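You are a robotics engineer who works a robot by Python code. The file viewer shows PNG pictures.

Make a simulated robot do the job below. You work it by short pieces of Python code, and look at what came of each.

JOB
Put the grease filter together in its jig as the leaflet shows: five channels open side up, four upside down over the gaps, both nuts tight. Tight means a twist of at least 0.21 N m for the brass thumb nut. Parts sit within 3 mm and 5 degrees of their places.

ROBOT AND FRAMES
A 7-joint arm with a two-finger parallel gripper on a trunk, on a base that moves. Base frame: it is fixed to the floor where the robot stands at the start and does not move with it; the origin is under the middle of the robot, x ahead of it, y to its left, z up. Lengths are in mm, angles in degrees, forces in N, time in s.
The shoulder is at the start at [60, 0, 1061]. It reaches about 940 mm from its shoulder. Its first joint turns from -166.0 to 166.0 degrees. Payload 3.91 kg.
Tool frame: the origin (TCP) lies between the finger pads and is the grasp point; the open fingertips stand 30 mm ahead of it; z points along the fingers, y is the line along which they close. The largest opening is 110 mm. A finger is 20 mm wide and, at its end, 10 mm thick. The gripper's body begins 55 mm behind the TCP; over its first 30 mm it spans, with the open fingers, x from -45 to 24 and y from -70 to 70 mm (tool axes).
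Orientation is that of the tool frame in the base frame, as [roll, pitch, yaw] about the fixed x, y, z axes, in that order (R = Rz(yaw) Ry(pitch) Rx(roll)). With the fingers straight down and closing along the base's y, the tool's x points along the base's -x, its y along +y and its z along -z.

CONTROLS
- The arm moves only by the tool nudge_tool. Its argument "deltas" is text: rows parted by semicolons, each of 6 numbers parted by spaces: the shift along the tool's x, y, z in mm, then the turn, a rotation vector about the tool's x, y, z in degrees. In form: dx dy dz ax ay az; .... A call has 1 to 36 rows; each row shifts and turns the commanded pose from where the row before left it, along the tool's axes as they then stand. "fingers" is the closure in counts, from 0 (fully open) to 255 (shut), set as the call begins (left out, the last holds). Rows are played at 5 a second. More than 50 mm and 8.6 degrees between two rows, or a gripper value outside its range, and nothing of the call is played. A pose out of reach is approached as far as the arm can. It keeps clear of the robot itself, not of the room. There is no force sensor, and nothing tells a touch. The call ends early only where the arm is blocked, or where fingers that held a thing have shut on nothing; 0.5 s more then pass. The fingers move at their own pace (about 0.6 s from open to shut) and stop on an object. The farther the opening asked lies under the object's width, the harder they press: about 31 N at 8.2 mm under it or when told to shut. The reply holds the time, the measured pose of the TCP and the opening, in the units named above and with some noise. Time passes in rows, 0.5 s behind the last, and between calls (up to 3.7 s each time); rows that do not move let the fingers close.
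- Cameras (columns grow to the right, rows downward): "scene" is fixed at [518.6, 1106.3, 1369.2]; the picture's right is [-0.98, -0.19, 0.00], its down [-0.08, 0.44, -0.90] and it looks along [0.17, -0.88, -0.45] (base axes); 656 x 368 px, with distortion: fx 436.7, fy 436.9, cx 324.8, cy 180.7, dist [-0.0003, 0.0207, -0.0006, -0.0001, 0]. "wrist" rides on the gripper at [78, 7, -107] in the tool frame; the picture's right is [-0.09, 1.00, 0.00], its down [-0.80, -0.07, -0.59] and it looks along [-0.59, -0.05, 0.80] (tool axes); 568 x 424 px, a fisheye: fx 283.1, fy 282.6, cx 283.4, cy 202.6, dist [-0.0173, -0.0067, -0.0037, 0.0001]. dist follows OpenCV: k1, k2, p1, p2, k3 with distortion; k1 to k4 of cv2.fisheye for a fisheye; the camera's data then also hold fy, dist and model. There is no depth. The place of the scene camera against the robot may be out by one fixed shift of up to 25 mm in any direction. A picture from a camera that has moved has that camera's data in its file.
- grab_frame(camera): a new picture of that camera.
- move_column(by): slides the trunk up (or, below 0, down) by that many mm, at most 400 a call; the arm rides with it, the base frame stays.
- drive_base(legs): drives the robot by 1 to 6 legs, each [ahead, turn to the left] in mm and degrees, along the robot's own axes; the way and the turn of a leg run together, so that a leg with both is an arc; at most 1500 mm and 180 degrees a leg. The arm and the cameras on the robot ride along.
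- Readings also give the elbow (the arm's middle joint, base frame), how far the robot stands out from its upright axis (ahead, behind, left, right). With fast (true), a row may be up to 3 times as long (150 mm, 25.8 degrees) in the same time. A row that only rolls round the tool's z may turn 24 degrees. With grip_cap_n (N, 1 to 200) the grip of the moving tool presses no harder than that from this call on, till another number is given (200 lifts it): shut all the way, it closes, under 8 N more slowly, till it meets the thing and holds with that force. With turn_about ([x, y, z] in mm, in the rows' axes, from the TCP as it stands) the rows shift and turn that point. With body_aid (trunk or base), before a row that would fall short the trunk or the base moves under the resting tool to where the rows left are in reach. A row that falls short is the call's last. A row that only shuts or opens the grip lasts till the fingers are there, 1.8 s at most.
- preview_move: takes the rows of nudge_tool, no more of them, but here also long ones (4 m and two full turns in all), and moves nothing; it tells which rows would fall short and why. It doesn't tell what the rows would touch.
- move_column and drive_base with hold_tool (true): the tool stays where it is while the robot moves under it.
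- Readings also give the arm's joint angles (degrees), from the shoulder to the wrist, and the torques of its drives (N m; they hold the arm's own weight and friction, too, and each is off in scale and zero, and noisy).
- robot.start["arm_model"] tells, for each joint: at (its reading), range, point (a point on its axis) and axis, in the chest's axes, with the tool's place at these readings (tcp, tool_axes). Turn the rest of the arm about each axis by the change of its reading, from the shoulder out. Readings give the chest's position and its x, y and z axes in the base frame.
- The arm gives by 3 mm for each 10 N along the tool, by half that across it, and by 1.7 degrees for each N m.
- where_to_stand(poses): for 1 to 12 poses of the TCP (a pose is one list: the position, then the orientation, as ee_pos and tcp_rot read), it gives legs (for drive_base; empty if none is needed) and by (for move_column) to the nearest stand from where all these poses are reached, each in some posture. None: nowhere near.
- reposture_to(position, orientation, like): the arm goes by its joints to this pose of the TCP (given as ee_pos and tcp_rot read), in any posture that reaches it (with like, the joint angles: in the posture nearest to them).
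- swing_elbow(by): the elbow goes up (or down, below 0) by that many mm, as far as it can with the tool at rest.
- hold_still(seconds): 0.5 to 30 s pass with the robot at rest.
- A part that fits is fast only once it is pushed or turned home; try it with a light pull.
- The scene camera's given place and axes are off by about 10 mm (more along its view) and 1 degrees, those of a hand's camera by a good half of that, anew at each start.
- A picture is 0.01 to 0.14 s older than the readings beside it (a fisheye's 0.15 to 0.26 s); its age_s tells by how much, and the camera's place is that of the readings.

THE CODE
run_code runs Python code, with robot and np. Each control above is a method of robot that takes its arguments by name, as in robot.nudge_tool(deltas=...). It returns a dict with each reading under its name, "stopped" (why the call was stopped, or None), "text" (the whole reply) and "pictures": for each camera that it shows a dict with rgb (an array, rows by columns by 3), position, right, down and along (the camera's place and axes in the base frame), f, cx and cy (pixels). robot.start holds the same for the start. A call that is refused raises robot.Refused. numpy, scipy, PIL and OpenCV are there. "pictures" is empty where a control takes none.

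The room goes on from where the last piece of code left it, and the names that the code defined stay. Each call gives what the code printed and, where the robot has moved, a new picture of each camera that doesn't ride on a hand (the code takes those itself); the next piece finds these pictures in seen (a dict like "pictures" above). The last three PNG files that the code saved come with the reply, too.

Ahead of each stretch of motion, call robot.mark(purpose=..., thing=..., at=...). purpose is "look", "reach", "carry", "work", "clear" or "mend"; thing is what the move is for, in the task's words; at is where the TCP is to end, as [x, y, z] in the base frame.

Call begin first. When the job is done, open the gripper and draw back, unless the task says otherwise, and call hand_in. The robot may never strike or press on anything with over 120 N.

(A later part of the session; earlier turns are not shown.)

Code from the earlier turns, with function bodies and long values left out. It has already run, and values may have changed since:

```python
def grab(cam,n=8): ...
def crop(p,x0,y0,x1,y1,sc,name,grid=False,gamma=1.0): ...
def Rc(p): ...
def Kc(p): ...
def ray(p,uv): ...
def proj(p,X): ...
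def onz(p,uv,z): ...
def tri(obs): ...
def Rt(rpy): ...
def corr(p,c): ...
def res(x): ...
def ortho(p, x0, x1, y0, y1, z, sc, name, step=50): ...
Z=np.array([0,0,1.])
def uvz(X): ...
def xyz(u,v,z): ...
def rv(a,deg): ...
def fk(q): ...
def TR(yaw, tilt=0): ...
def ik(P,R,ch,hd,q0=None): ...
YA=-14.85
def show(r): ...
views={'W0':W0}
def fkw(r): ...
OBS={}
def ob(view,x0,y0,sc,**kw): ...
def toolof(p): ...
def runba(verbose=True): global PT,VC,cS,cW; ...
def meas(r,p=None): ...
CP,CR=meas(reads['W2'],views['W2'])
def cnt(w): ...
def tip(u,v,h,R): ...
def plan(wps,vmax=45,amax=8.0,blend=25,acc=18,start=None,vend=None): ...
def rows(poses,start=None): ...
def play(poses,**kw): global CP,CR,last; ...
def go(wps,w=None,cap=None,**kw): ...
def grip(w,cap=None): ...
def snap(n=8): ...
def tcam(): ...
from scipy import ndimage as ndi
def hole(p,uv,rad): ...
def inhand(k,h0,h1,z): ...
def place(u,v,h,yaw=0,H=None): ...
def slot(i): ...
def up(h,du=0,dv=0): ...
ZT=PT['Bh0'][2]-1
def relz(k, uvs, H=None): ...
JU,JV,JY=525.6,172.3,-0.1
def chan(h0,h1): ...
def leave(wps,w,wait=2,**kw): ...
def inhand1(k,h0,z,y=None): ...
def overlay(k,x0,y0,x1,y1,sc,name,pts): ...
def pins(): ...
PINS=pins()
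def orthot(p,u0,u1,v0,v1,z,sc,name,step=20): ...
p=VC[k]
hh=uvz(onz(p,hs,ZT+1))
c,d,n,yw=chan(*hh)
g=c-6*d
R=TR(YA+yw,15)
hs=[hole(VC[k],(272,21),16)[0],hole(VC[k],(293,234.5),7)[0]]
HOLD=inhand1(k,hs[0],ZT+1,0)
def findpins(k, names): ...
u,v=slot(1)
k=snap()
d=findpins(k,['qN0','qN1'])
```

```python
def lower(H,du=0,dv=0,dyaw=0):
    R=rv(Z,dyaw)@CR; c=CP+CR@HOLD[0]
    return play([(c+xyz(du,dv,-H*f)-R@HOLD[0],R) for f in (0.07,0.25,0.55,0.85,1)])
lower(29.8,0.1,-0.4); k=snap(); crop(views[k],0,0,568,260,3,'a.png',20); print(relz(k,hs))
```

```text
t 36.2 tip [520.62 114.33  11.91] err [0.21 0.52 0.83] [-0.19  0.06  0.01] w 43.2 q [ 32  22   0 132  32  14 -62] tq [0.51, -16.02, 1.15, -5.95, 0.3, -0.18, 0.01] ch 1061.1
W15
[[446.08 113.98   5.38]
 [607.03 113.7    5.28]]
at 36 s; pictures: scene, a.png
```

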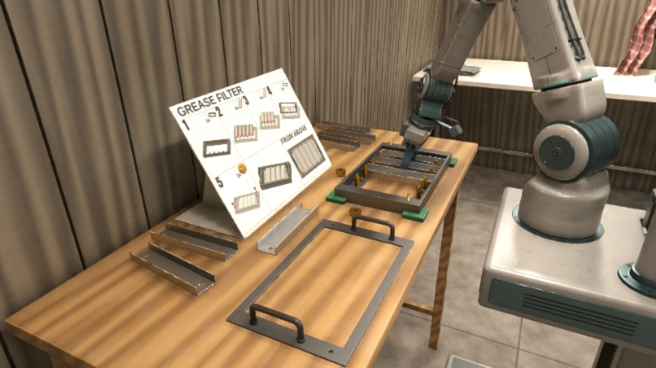

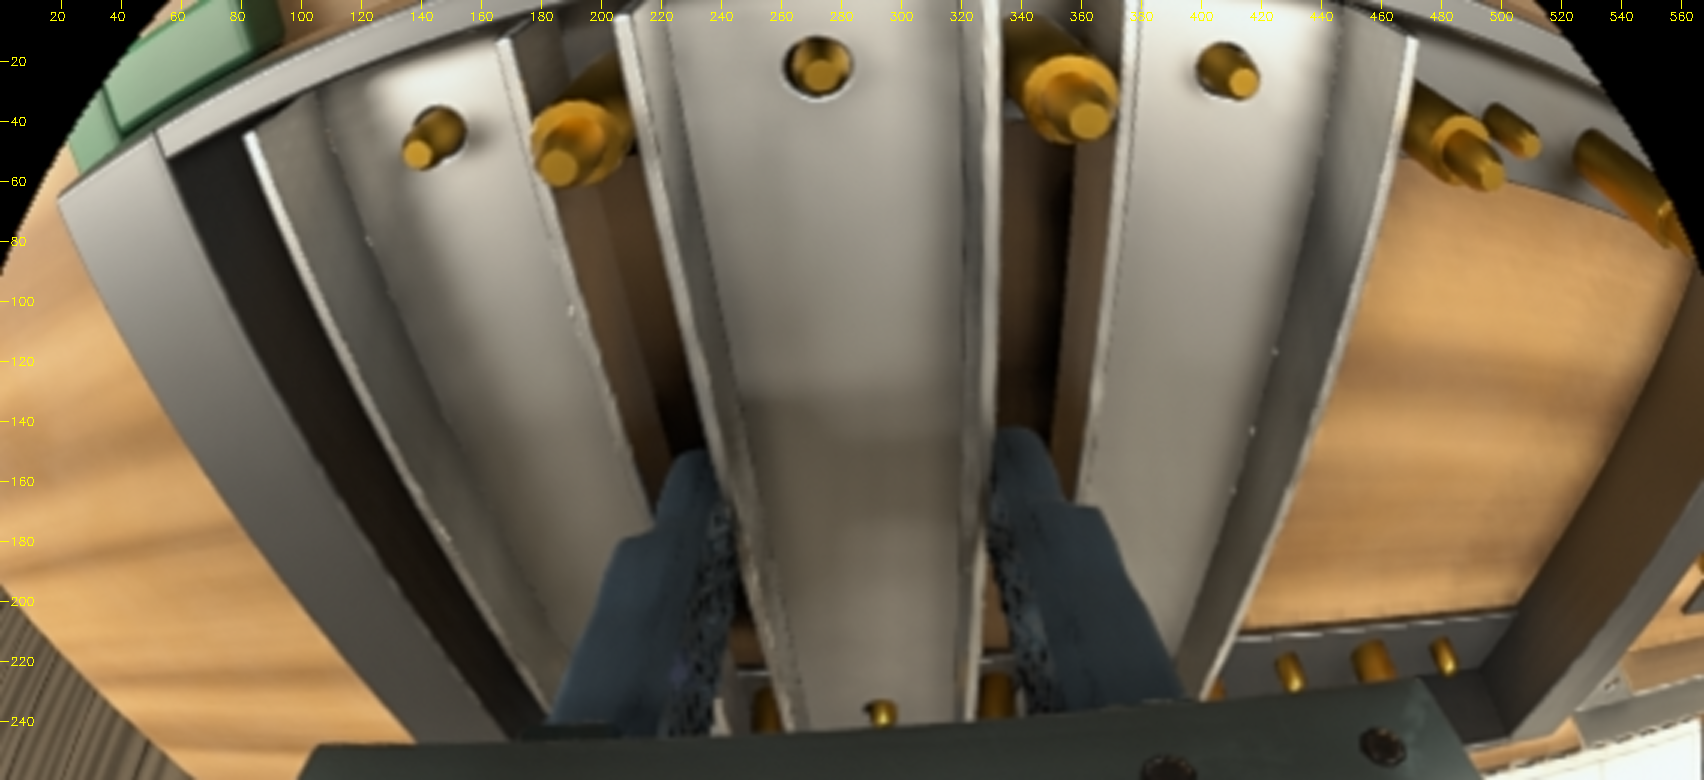

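```python
c,d,n,yw=chan(uvz(PT['Gh0']),uvz(PT['Gh1'])); g=c-7*d-21*n; R=TR(YA+yw,0); print(g,yw)
robot.mark(purpose='clear',thing='third channel',at=list(up(30)[0]))
grip(49)
robot.mark(purpose='reach',thing='fourth channel',at=list(tip(*g,7,R)[0]))
go([up(62),tip(*g,76,R),tip(*g,42,R)],blend=22,vend=12); k=snap(); crop(views[k],0,0,568,260,3,'a.png',20);
print(proj(VC[k],[PT['Gh0'],PT['Gh1']]))
```

```text
[677.78 504.27] 90.9222272713927
t 36.8 tip [520.85 113.54  12.19] err [ 0.42 -0.24  1.1 ] [-0.24  0.02 -0.04] w 49.0 q [ 32  22   0 132  32  14 -62] tq [0.93, -15.12, 1.19, -5.72, 0.28, -0.14, 0.03] ch 1061.1
t 40.4 tip [677.33 506.11  42.6 ] err [-0.39  1.89  0.6 ] [-0.09  0.12 -0.16] w 49.0 q [-14  40   9  90  -8  51 -64] tq [0.13, -23.33, 1.53, -7.47, 0.11, -0.02, 0.08] ch 1061.7
W16
[[309.87  19.51]
 [317.66 227.48]]
at 40 s; pictures: scene, a.png
```

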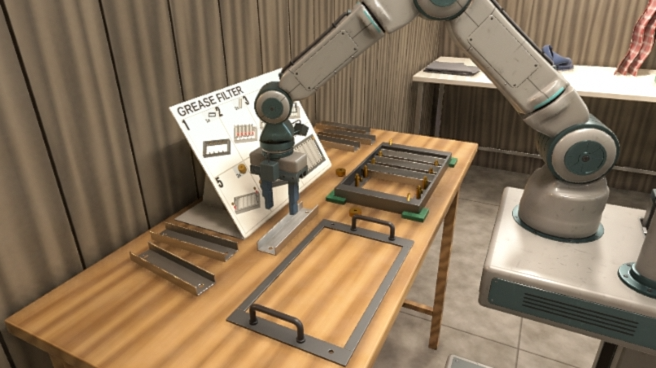

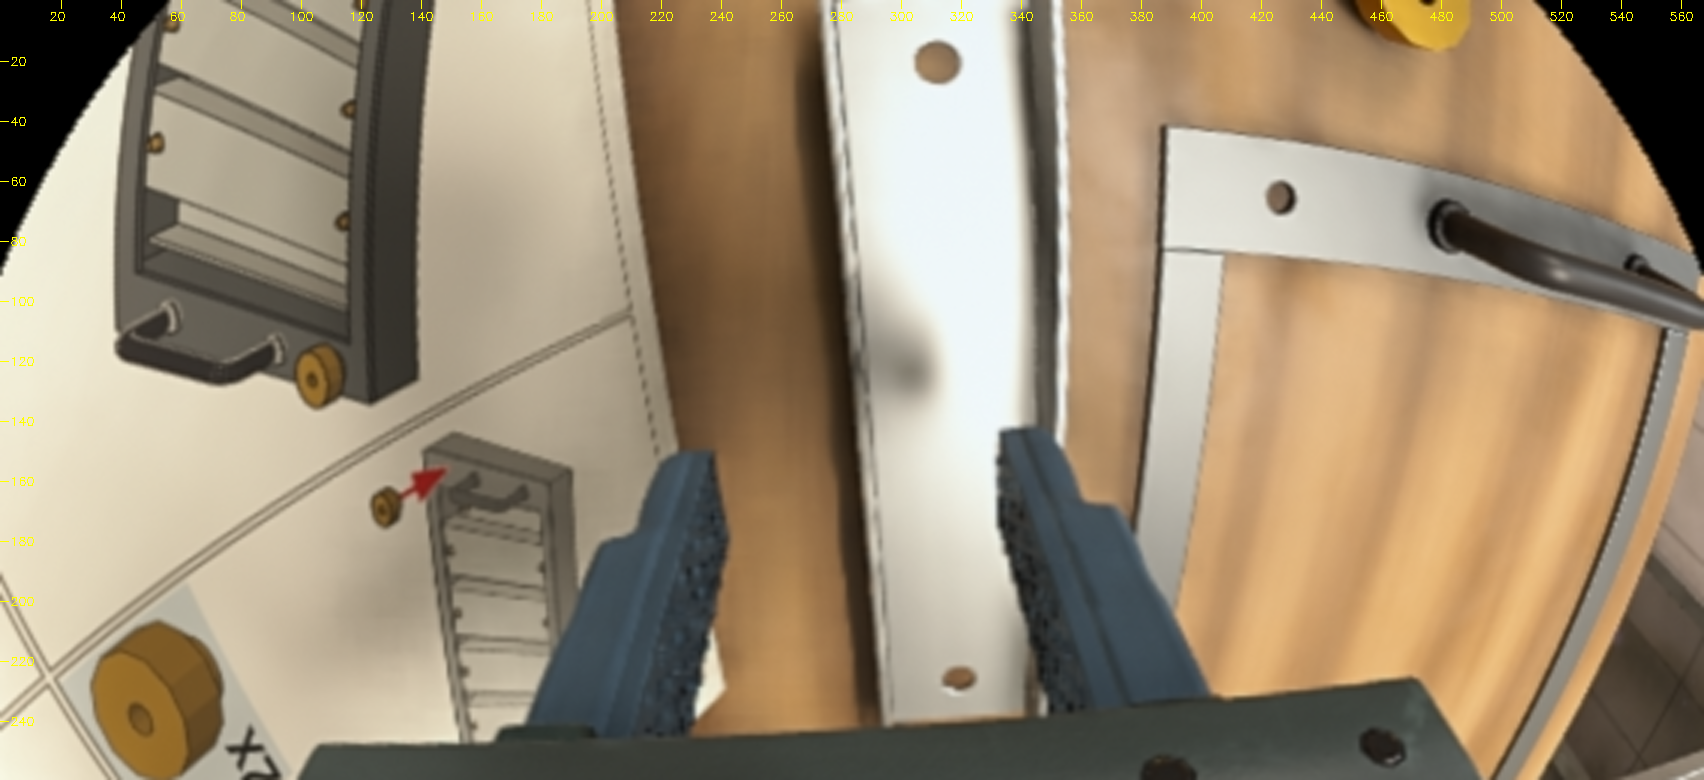

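```python
p=VC[k]; hs=[hole(p,(312,20),12)[0],hole(p,(319,225),8)[0]]; hh=uvz(onz(p,hs,ZT+1)); print(hs,hh)
OBS['Gh0'][k]=hs[0]; OBS['Gh1'][k]=hs[1]; OBS['lhR'][k]=np.array([426.5,65.5])
c,d,n,yw=chan(*hh); g=c-9*d-21*n; R=TR(YA+yw,0); print(g,yw)
assert abs(yw-91)<2 and abs(g[0]-677)<3
go([tip(*g,7,R)],w=24,acc=10,vend=8)
grip(0); k=snap(); crop(views[k],0,0,568,260,3,'a.png',20);
```

```text
[array([311.85,  20.45]), array([319.41, 225.52])] [[656.82 431.57 859.18]
 [653.93 589.54 859.18]]
[676.52 502.95] 91.04789856023099
t 41.6 tip [676.95 503.39   7.35] err [0.48 0.51 0.35] [-0.12  0.09 -0.29] w 24.6 q [-14  43   9  92  -8  46 -64] tq [-0.52, -22.45, 2.12, -7.96, 0.09, 0.05, 0.08] ch 1061.7
t 42.2 tip [676.73 503.87   6.68] err [ 0.26  1.02 -0.32] [-0.18  0.1   0.18] w 1.7 q [-14  43   9  92  -8  46 -64] tq [0.54, -23.56, 2.11, -7.16, 0.17, 0.0, -0.01] ch 1061.7
W17
at 42 s; pictures: scene, a.png
```

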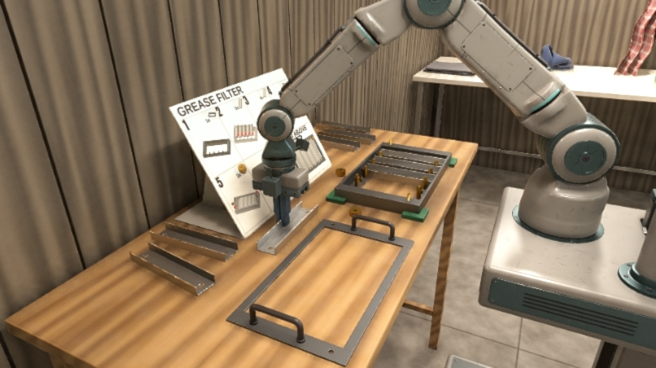

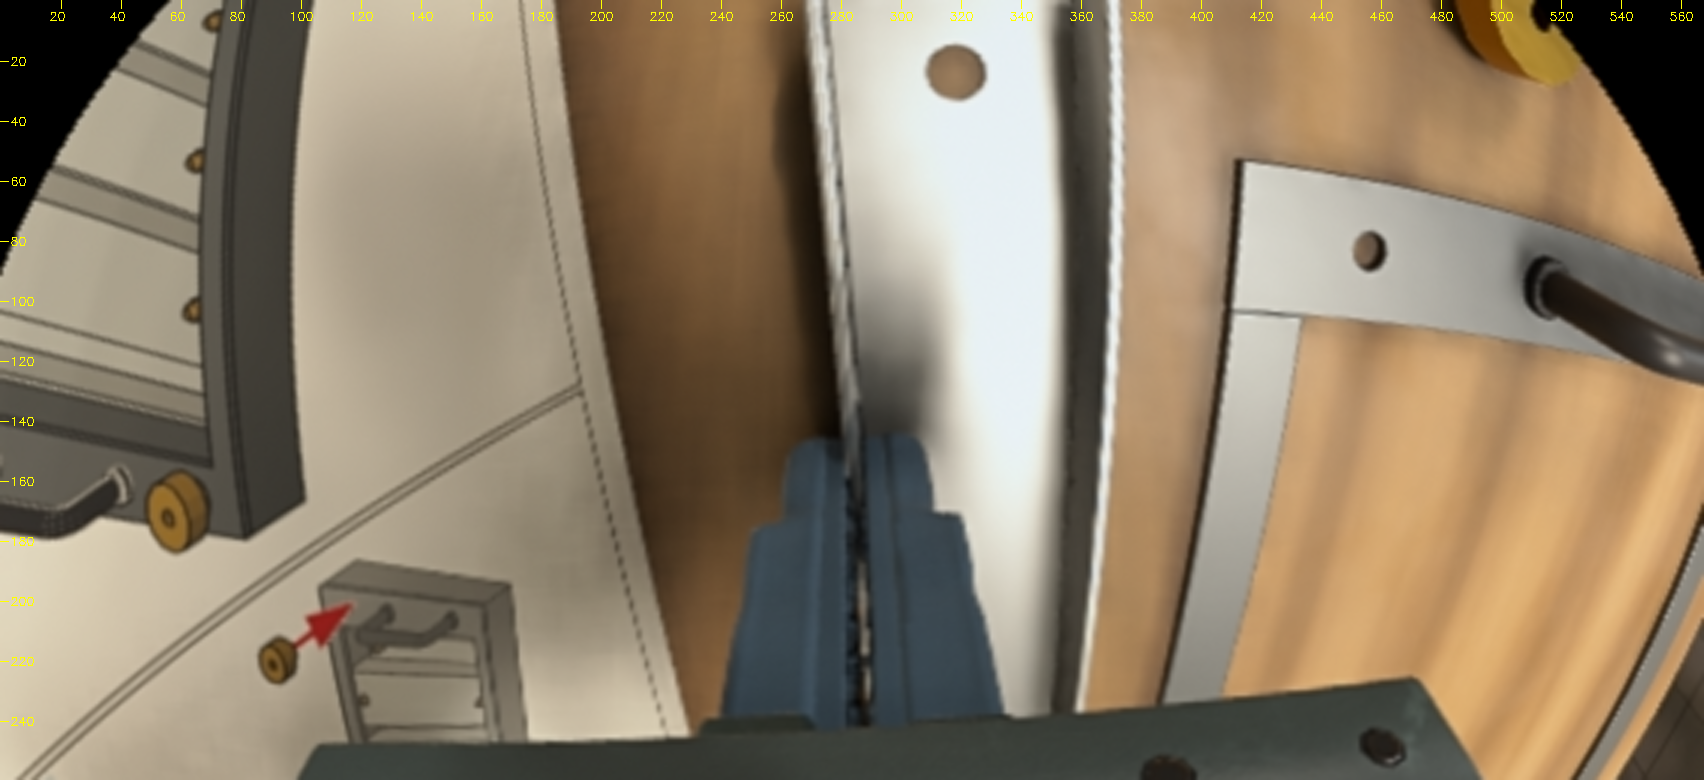

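```python
hs=[hole(VC[k],(318,23),15)[0]]; HOLD=inhand1(k,hs[0],ZT+0.5,21)
u,v=slot(4); robot.mark(purpose='carry',thing='fourth channel',at=list(place(u,v,4,JY)[0]))
go([up(70,-4),place(u,v+.3,76,JY),place(u,v+.3,34,JY)],blend=20,vend=7)
k=snap(); crop(views[k],0,0,568,260,3,'a.png',20); d=findpins(k,['qN3','qN2','pN3']); print(relz(k,hs)-[*d,0],'want',u-80,v)
overlay(k,100,0,400,70,6,'b.png',list(PINS.values()));overlay(k,100,200,400,250,6,'c.png',list(PINS.values()))
```

```text
hole [318.11  23.68] [657.46 431.57 858.68] in hand [-8.12 20.92 36.13] [-1.  0. -0.]
t 46.3 tip [518.51 266.98  40.69] err [ 0.85 -0.52  0.54] [-0.21 -0.01  0.16] w 1.7 q [ -7  18 -14 130   8  32 -14] tq [0.43, -14.32, 0.43, -6.38, 0.19, -0.01, -0.01] ch 1061.1
W18
qN3 [257.84  26.24] score 35 seen-known [-2.23 -1.44]
qN2 [146.35  47.99] score 32 seen-known [-1.94 -0.85]
pN3 [209.94  33.28] score 35 seen-known [-2.01 -1.65]
[[448.45 289.3   34.26]] want 445.80245809044425 288.3
at 46 s; pictures: scene, a.png, b.png, c.png
```

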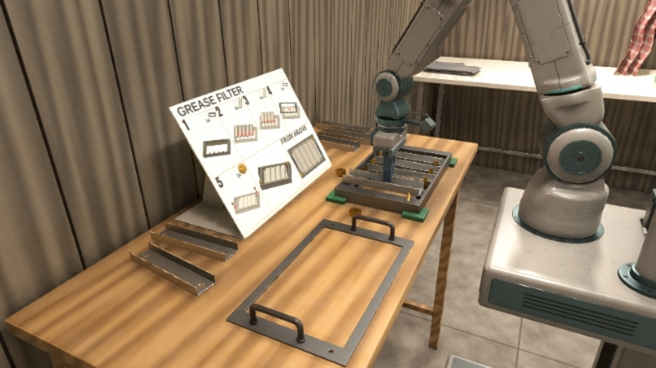

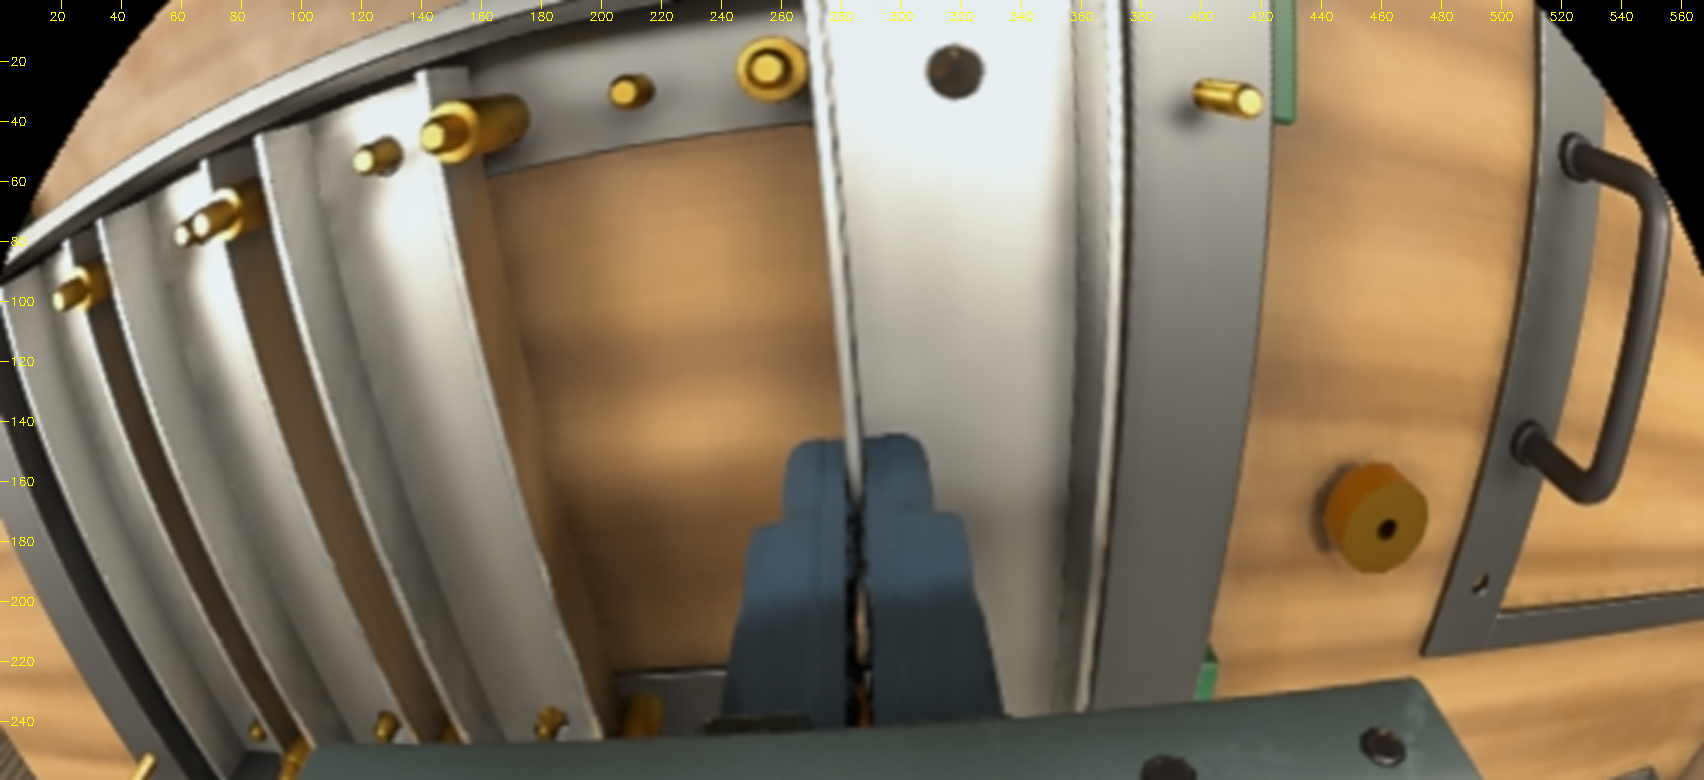

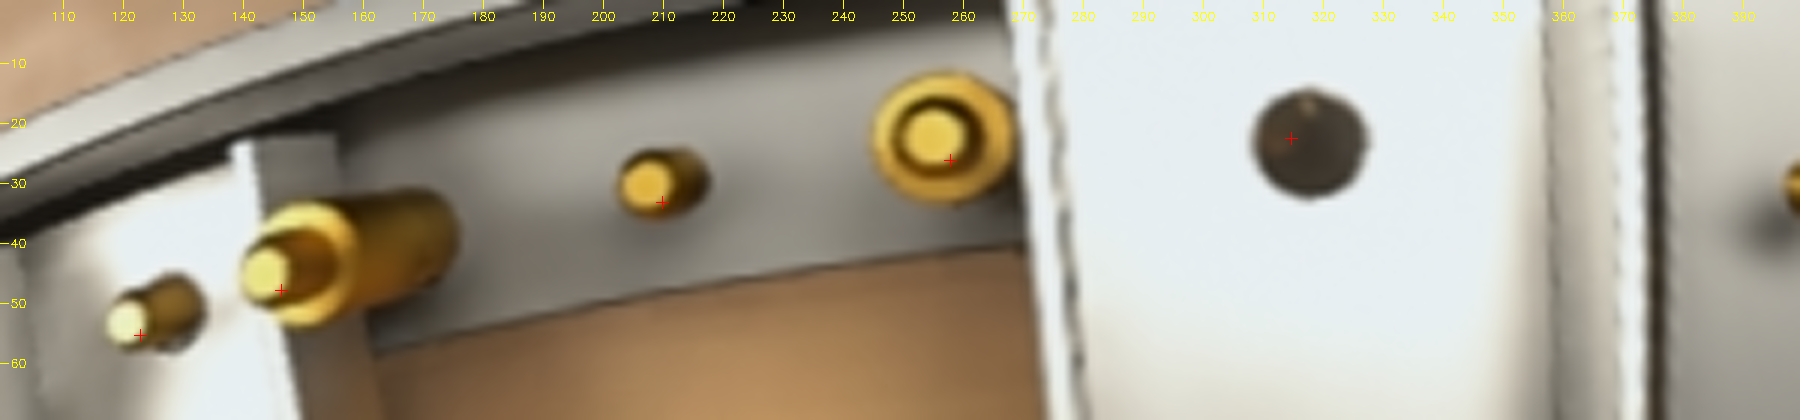

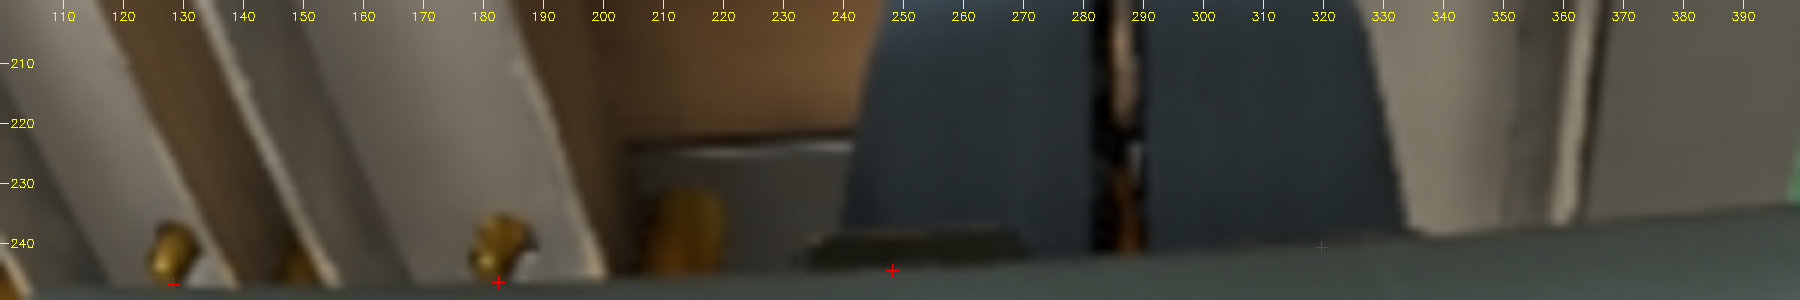

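```python
def lower(H,du=0,dv=0,dyaw=0,fr=(0.02,0.1,0.3,0.6,0.87,1)):
    R=rv(Z,dyaw)@CR; c=CP+CR@HOLD[0]
    return play([(c+xyz(du,dv,-H*f)-R@HOLD[0],R) for f in fr])
lower(30,-2.5,-0.7); k=snap(); crop(views[k],0,0,568,260,3,'a.png',20); d=findpins(k,['qN3','qN2','pN3']); print(relz(k,hs)-[*d,0])
```

```text
t 48.0 tip [515.43 267.02  11.21] err [0.22 0.16 1.05] [-0.1  -0.09  0.2 ] w 1.7 q [ -5  22 -13 132  10  27 -16] tq [1.12, -13.86, 0.2, -4.66, 0.06, 0.71, -0.02] ch 1061.1
W19
qN3 [251.66  33.16] score 35 seen-known [-1.07 -0.46]
qN2 [118.48  62.33] score 33 seen-known [-0.44 -0.72]
pN3 [195.32  41.05] score 35 seen-known [-1.02 -0.6 ]
[[444.92 288.56   4.94]]
at 48 s; pictures: scene, a.png
```

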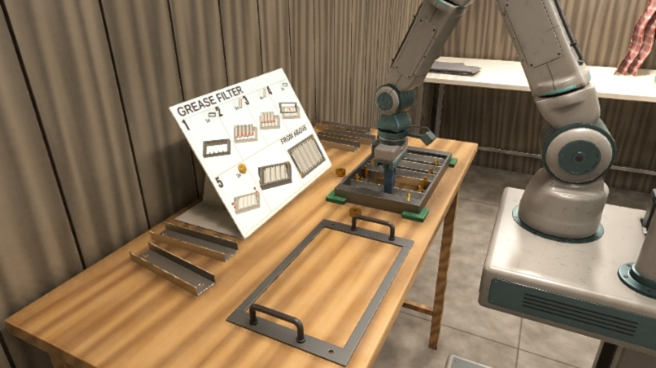

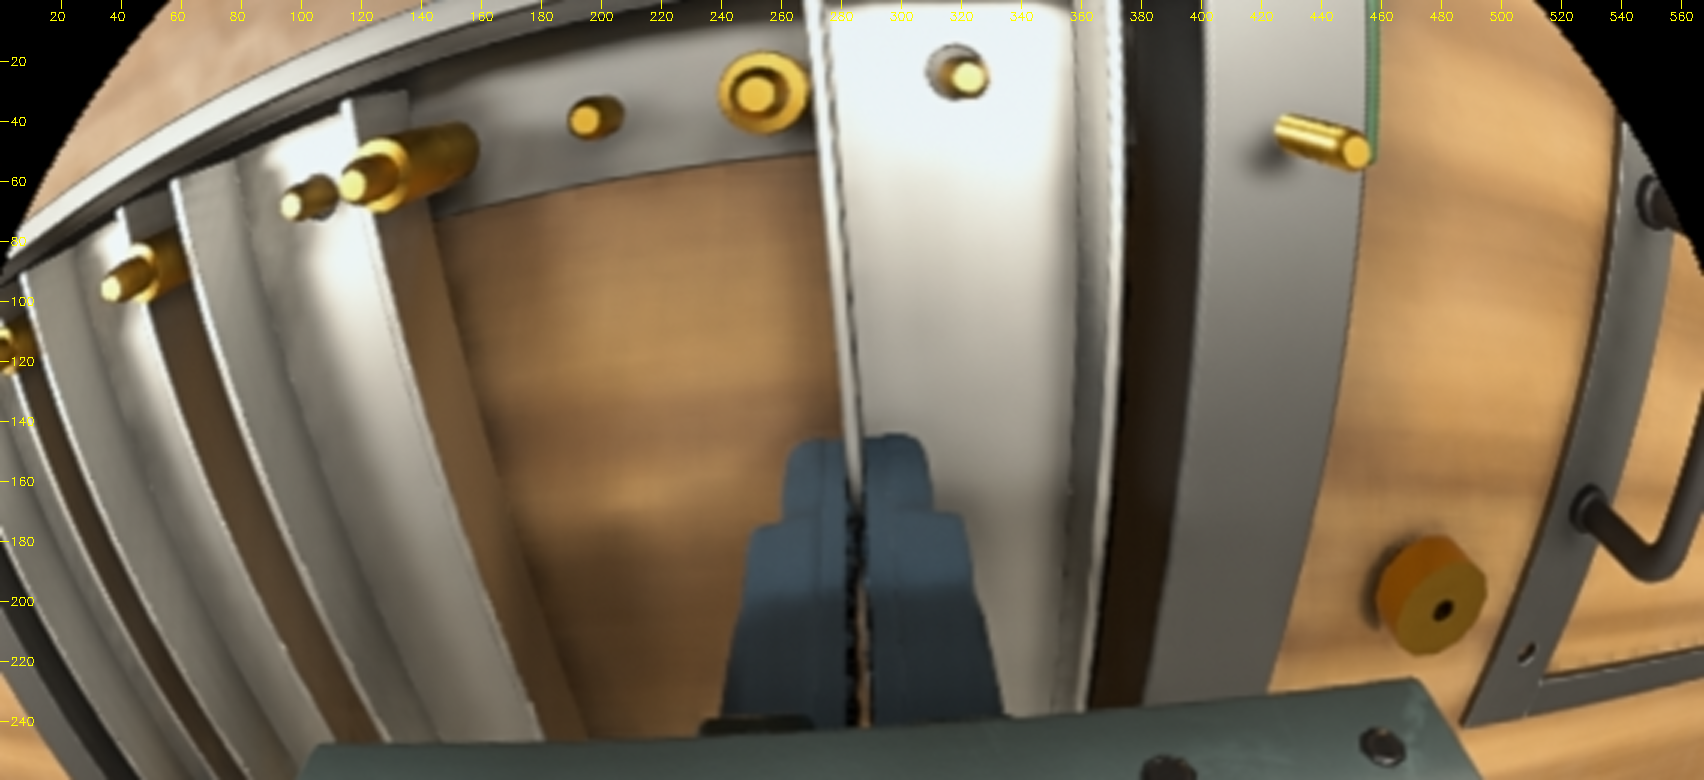

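```python
c,d,n,yw=chan((720,17.5),(880,9.2)); g=c-8*d; R=TR(YA+yw,10)
robot.mark(purpose='clear',thing='fourth channel',at=list(up(30)[0]))
grip(53)
robot.mark(purpose='reach',thing='fifth channel',at=list(tip(*g,8,R)[0]))
go([up(56),tip(690,60,70,R),tip(g[0]-8,g[1],66,R),tip(*g,42,R)],blend=22,vend=12); k=snap(); crop(views[k],0,0,568,260,3,'a.png',20);
p=VC[k]; pr=proj(p,[xyz(720,17.5,ZT+1),xyz(880,9.2,ZT+1)]); hs=[hole(p,pr[0],13)[0],hole(p,pr[1],7)[0]]; hh=uvz(onz(p,hs,ZT+1)); print(pr,hs,hh)
```

```text
t 48.7 tip [514.66 266.51  10.98] err [-0.54 -0.35  0.82] [-0.1  -0.06  0.12] w 53.0 q [ -5  22 -13 132  10  27 -16] tq [0.22, -14.67, 0.4, -5.85, 0.1, 0.08, 0.1] ch 1061.1
t 51.7 tip [791.53  12.03  42.69] err [-0.34 -1.67  0.7 ] [-0.14  0.07  0.05] w 53.0 q [ 21  56 -12  60  16  57 -31] tq [0.37, -28.07, -0.14, -8.69, 0.29, -0.18, 0.01] ch 1061.1
W20
[[278.3   15.67]
 [294.25 212.21]] [array([278.86,  14.37]), array([292.81, 210.1 ])] [[719.26  17.9  859.18]
 [877.1    8.24 859.18]]
at 52 s; pictures: scene, a.png
```

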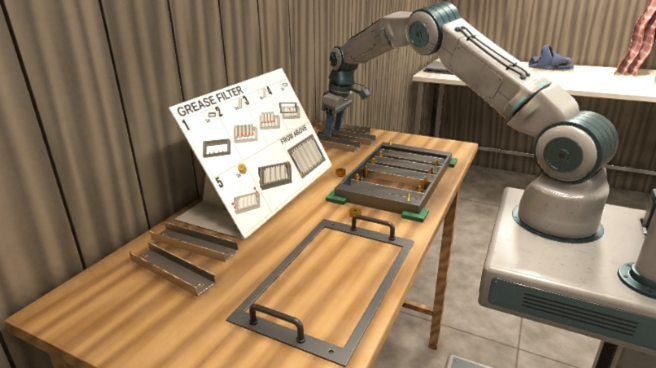

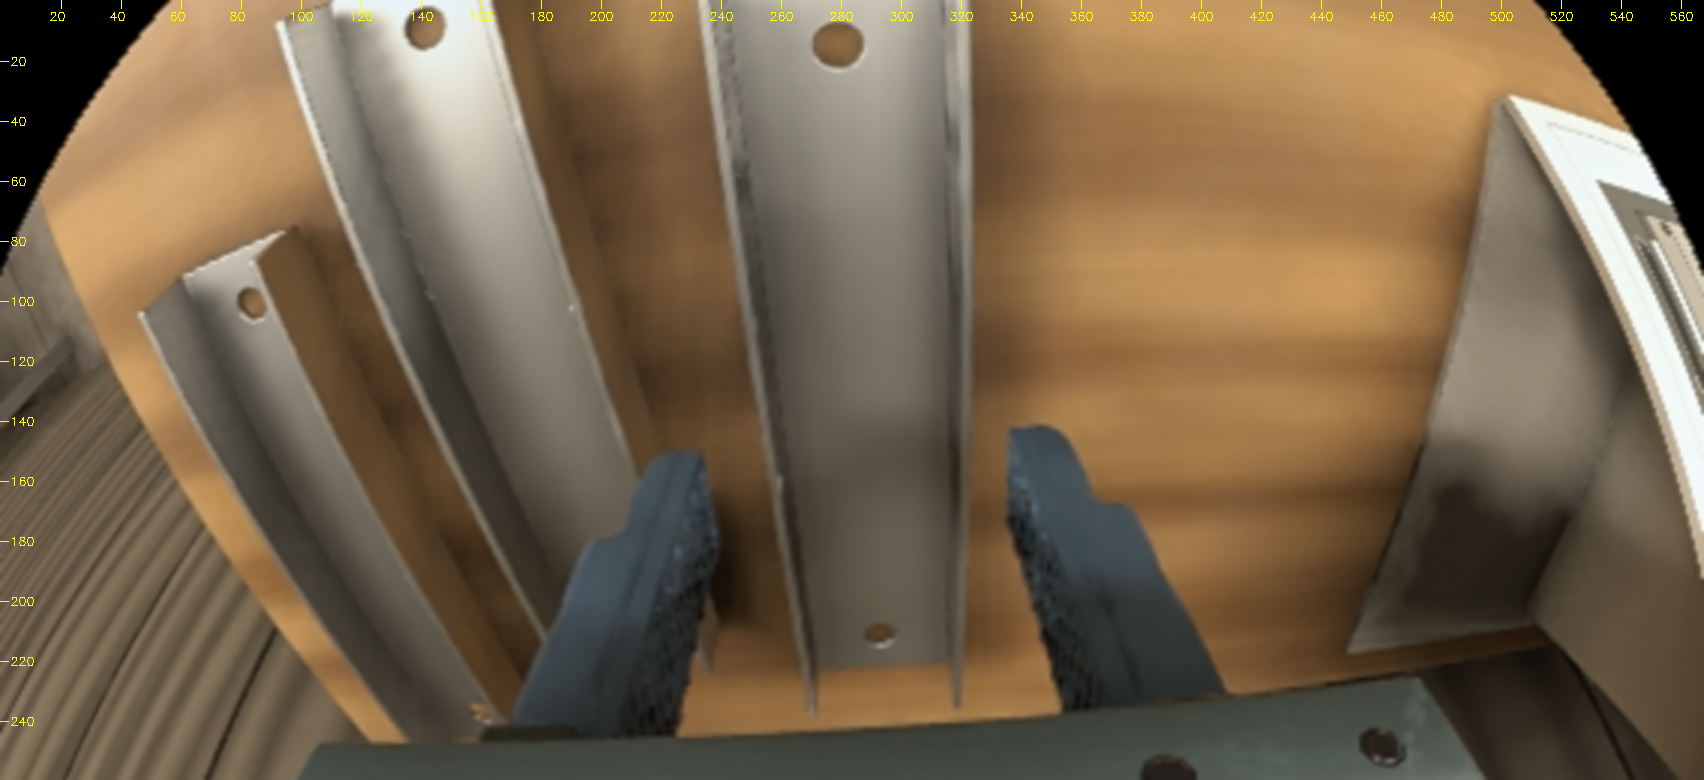

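```python
print('E,F',uvz(onz(p,[(141,8.7),(83,100.5),(159.5,236.5)],ZT+1)),uvz(onz(p,[(93,8),(181,212)],ZT+20)))
c,d,n,yw=chan(*hh); g=c-6*d; R=TR(YA+yw,10); print(g,yw)
go([tip(g[0],g[1]+1,7.5,R)],acc=10,vend=8)
grip(0); k=snap(); crop(views[k],0,0,568,260,3,'c.png',20); assert 42<last['width']<45
hs=[hole(VC[k],proj(VC[k],xyz(*hh[0]))[0],16)[0]]; HOLD=inhand1(k,hs[0],ZT+0.5,0)
u,v=slot(3); robot.mark(purpose='carry',thing='fifth channel',at=list(place(u,v,4,JY)[0]))
go([up(58,-8),place(660,90,70,-2),place(u,v,66,JY),place(u-.5,v-.4,34,JY)],blend=20,vend=7)
k=snap(); crop(views[k],0,0,568,260,3,'a.png',20); d=findpins(k,['qN2','qN3']); print(relz(k,hs)-[*d,0],'want',u-80,v)
overlay(k,180,190,400,250,7,'b.png',list(PINS.values()))
```

```text
E,F [[ 694.96  -58.74  859.18]
 [ 740.01 -127.88  859.18]
 [ 898.67 -131.18  859.18]] [[681.77 -78.1  878.18]
 [845.96 -78.2  878.18]]
[793.12  13.38] -3.501977412252279
t 52.9 tip [792.92  13.26   8.78] err [-0.21 -1.08  1.28] [-0.11 -0.02  0.13] w 53.0 q [ 21  58 -11  61  16  53 -31] tq [-0.35, -28.27, -0.1, -8.56, 0.25, -0.22, 0.02] ch 1061.1
t 53.8 tip [793.19  14.11   9.06] err [ 0.05 -0.21  1.56] [-0.15 -0.02  0.18] w 43.1 q [ 21  58 -11  61  16  53 -31] tq [0.05, -27.72, -0.58, -8.3, 0.24, -0.23, 0.0] ch 1061.1
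W21
hole [272.79  21.03] [719.52  18.58 858.68] in hand [-4.41 -0.07 39.29] [-0.98  0.    0.17]
t 56.9 tip [518.41 230.32  43.36] err [-0.79  0.49  0.99] [-0.12  0.07 -0.2 ] w 43.1 q [  4  15 -10 136  14  20 -26] tq [0.14, -13.01, 0.6, -6.73, 0.26, -0.24, 0.05] ch 1062.1
W22
qN2 [207.94  32.94] score 19 seen-known [-1.48  0.15]
qN3 [339.29  21.13] score 34 seen-known [-1.93 -0.85]
[[446.29 230.84  35.15]] want 445.70122904522214 230.3
at 57 s; pictures: scene, c.png, a.png, b.png
```

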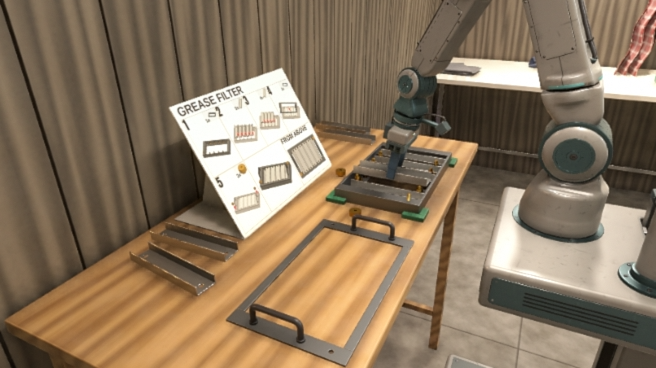

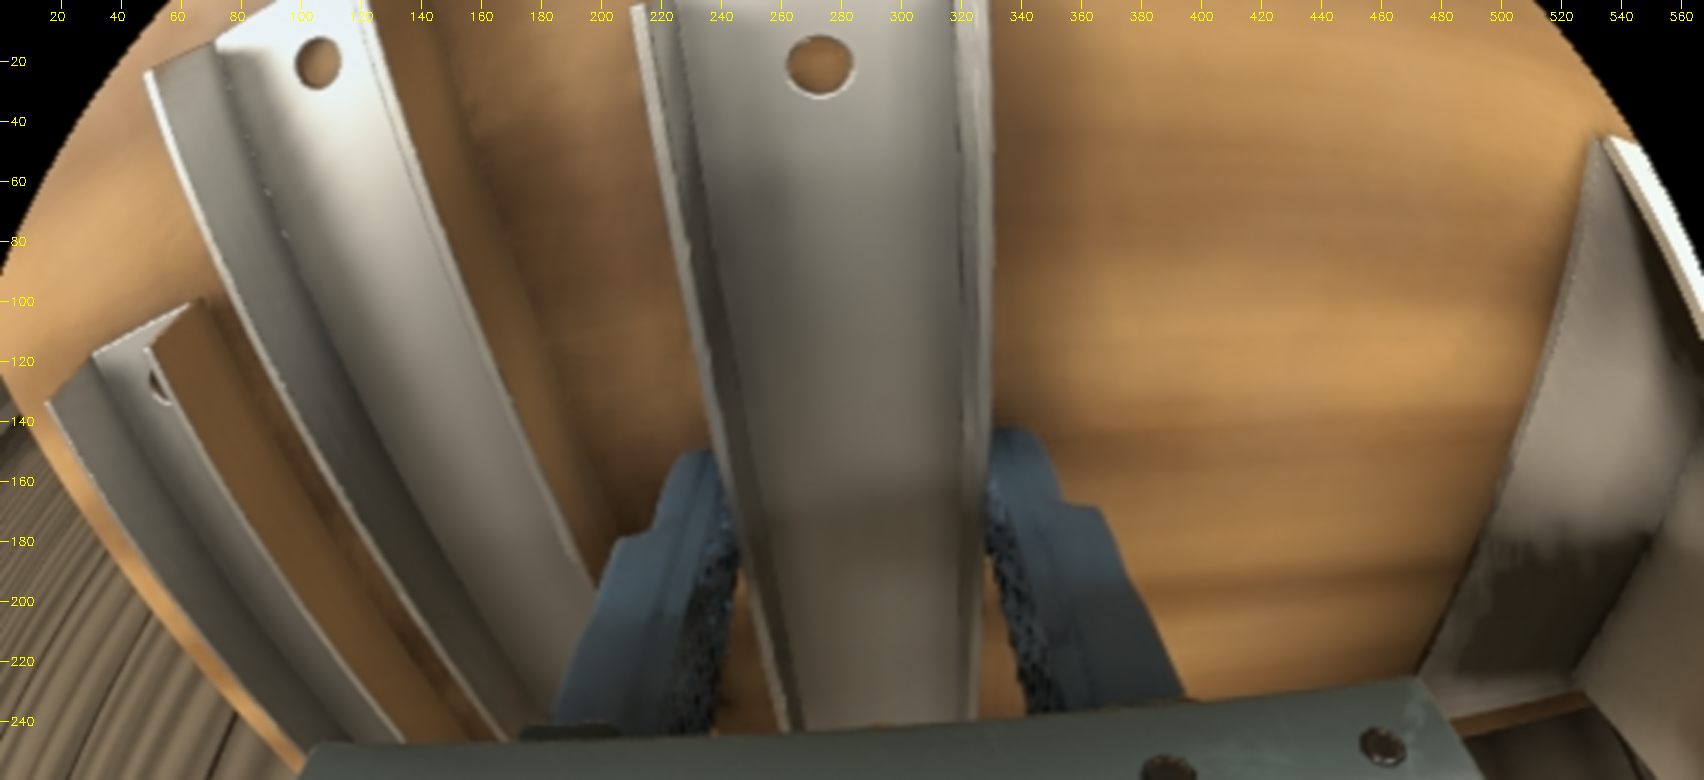

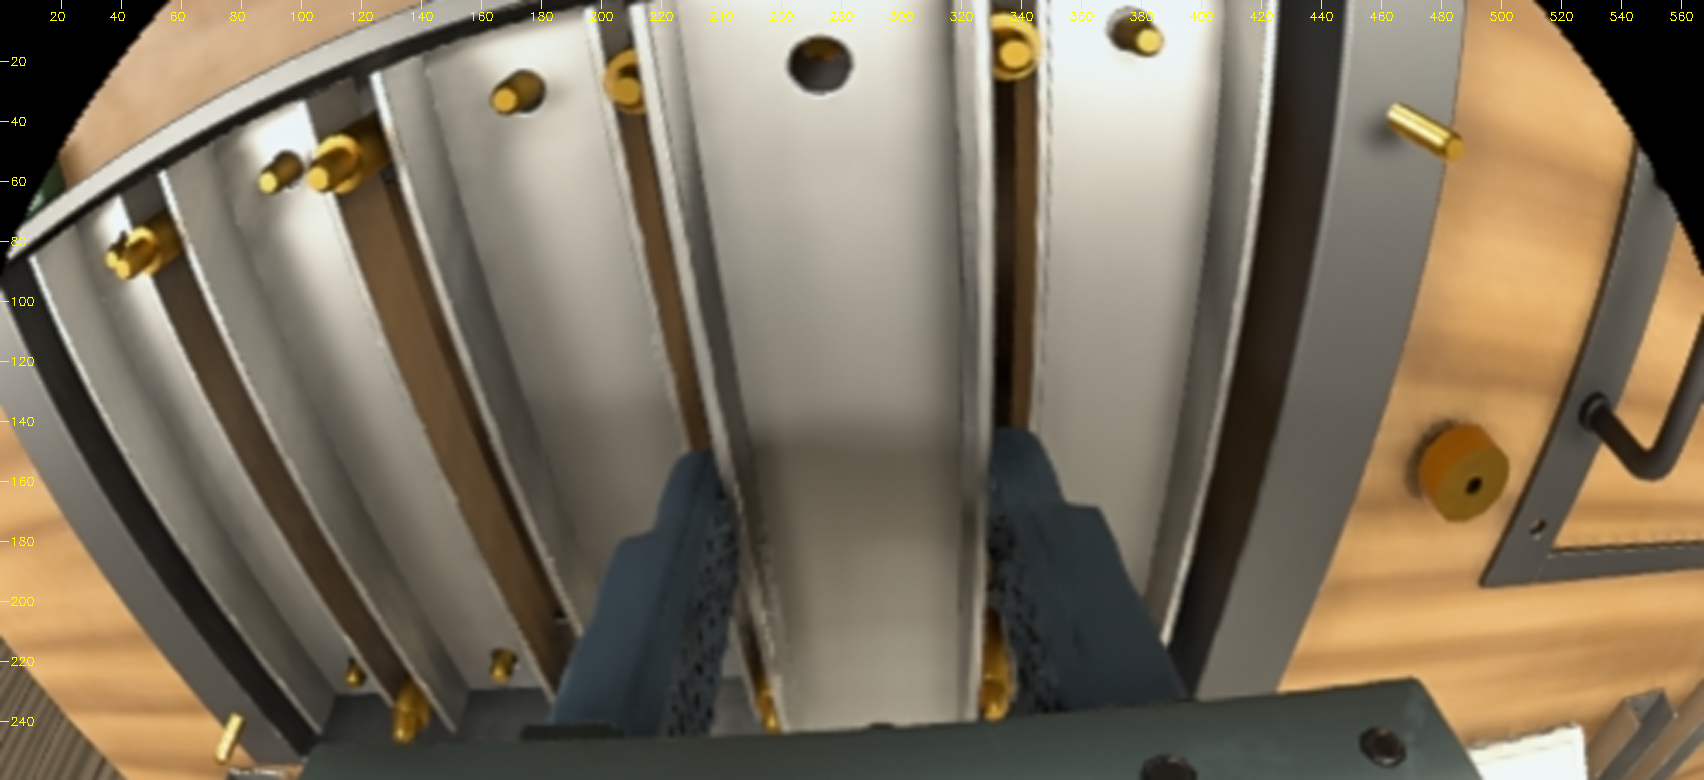

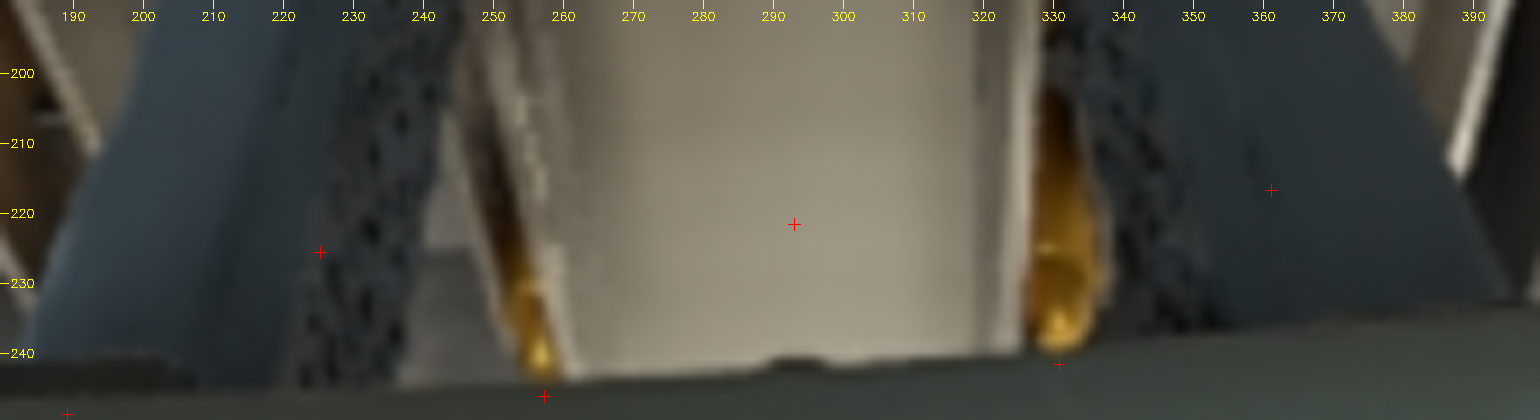

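```python
lower(29.7,-0.6,-0.2,0.2); k=snap(); crop(views[k],0,0,568,260,3,'a.png',20); d=findpins(k,['qN3','qN2','pN3']); print(relz(k,hs)-[*d,0])
```

```text
t 58.4 tip [518.96 229.37  13.61] err [ 0.26 -0.28  0.92] [-0.08 -0.1  -0.01] w 43.1 q [  8  19  -7 137  18  14 -30] tq [0.29, -14.47, 0.16, -5.47, -0.05, -0.03, 0.06] ch 1062.1
W23
qN3 [358.82  35.21] score 35 seen-known [-1.11 -0.92]
qN2 [191.95  48.9 ] score 32 seen-known [-0.95  0.67]
pN3 [274.99  25.78] score 35 seen-known [-1.08 -0.62]
[[445.95 230.08   5.02]]
at 58 s; pictures: scene, a.png
```

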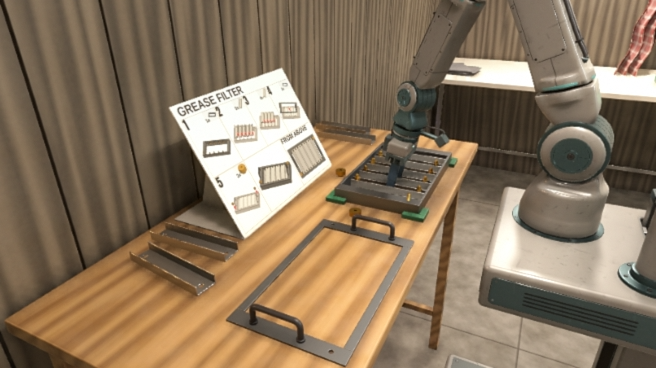

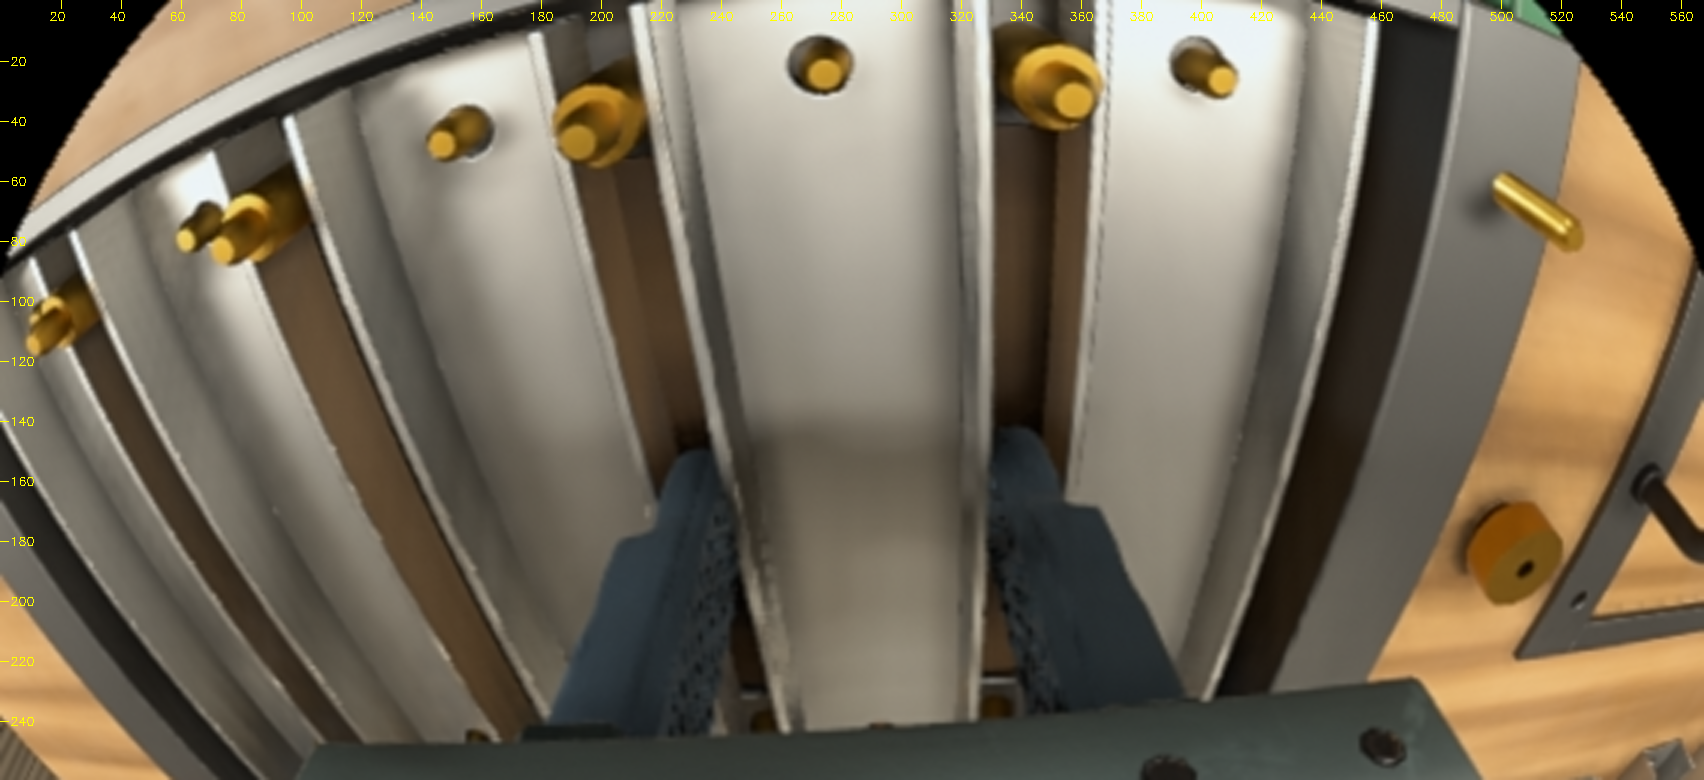

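```python
def FR(yaw,pitch): return rv(Z,YA+yaw)@rv([0,1,0],pitch)
def placeF(c,F,H=None):
    H=H or HOLD; R=F@H[1].T; return (xyz(c[0],c[1],ZT+c[2])-R@H[0],R)
def prev(wps):
    r=robot.preview_move(deltas=rows(wps)); print(r['text'])
def iks(wps):
    q=np.array(last['joint angles']); ch=np.array(last['chest position'])
    for P,R in wps:
        q,e=ik(P,R,ch,-14.5,q); pts=fk(q)[2]; print(q.round(0),round(e,1),'elbow',uvz(ch+rv(Z,-14.5)@pts[3]).round(0),'wrist',uvz(ch+rv(Z,-14.5)@pts[5]).round(0))
wps=[up(60),tip(752,-58,45,TR(YA,35)),tip(752,-58,9,TR(YA,35)),tip(650,-70,120,TR(YA+17,-10)),tip(545,-85,121,TR(YA+35,-55)),tip(545,-85,135,TR(YA+35,0)),tip(545,-85,96,TR(YA+35,70)),tip(545,-60,135,TR(YA+17,25)),tip(526,85,70,TR(YA,-20)),tip(526,85,17,TR(YA,-20)),tip(795,-129,9,TR(YA,35))]
prev(wps); iks(wps)
```

```text
every row is in reach
[ 13.  10.  -0. 135.   5.  25. -18.] 0.0 elbow [ 254.  281. 1429.] wrist [ 478.  230. 1162.]
[ 38.  47.  -0.  84.  47.  29. -76.] 0.0 elbow [ 389.  120. 1296.] wrist [ 617.  -58. 1096.]
[ 38.  50.   0.  84.  53.  26. -82.] 0.0 elbow [ 399.  112. 1278.] wrist [ 617.  -58. 1060.]
[ 34.  48.  -0.  61.  -8.  77. -49.] 0.0 elbow [ 405.  134. 1289.] wrist [ 689.  -58. 1210.]
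[ 27.  49.  -0.  76. -46.  89. -46.] 0.0 elbow [ 428.  165. 1284.] wrist [ 703.   25. 1114.]
[ 45.  32.   0.  88.   0.  61. -80.] 0.0 elbow [ 315.  143. 1366.] wrist [ 545.  -85. 1228.]
[  68.   49.    0.   92.   68.   82. -142.] 0.0 elbow [ 269.   18. 1284.] wrist [ 364. -212. 1035.]
[ 53.  25.  -0. 103.  32.  48. -91.] 0.0 elbow [ 269.  150. 1390.] wrist [ 450.  -89. 1206.]
[ 26.  31.  -0. 103. -10.  64. -20.] 0.0 elbow [ 358.  205. 1367.] wrist [ 606.   85. 1149.]
[ 26.  37.   0. 104. -10.  57. -19.] 0.0 elbow [ 382.  194. 1345.] wrist [ 606.   85. 1096.]
[ 41.  61.   0.  60.  38.  37. -67.] 0.0 elbow [ 418.   77. 1211.] wrist [ 660. -129. 1060.]
at 58 s; pictures: scene
```

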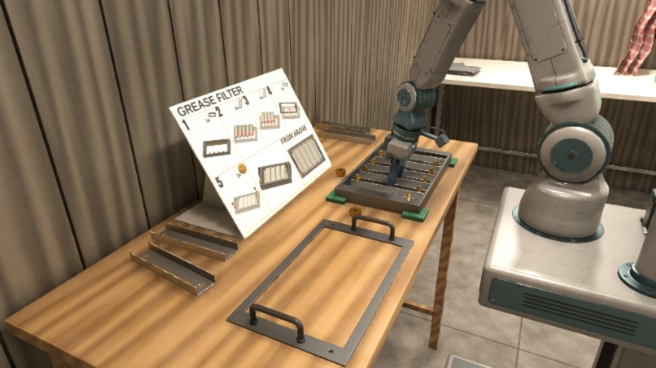

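```python
e0,e1=(695,-58.7),(855,-59); c,d,n,yw=chan(e0,e1); g=c-22*d; R=TR(YA+yw,35)
robot.mark(purpose='clear',thing='fifth channel',at=list(up(30)[0]))
grip(49)
robot.mark(purpose='reach',thing='sixth channel',at=list(tip(*g,9,R)[0]))
go([up(58),tip(630,70,74,TR(YA,16)),tip(g[0]-10,g[1],62,R),tip(*g,42,R)],blend=22,vend=12); k=snap(); crop(views[k],0,0,568,260,3,'a.png',20);
p=VC[k]; pr=proj(p,[xyz(*e0,ZT+1),xyz(*e1,ZT+1)]); print(pr)
```

```text
t 59.0 tip [518.72 229.34  13.2 ] err [ 0.06 -0.31  0.52] [-0.07 -0.04 -0.01] w 49.4 q [  8  19  -7 137  18  14 -30] tq [-0.01, -13.52, 0.49, -5.66, 0.12, -0.12, 0.02] ch 1062.1
t 62.1 tip [752.74 -58.09  42.73] err [-0.26  0.81  0.73] [-0.15  0.01 -0.07] w 49.4 q [ 43  47   7  84  39  26 -70] tq [0.49, -24.41, 2.33, -8.66, 0.51, -0.26, 0.02] ch 1060.7
W24
[[271.87  26.67]
 [288.62 170.6 ]]
at 62 s; pictures: scene, a.png
```

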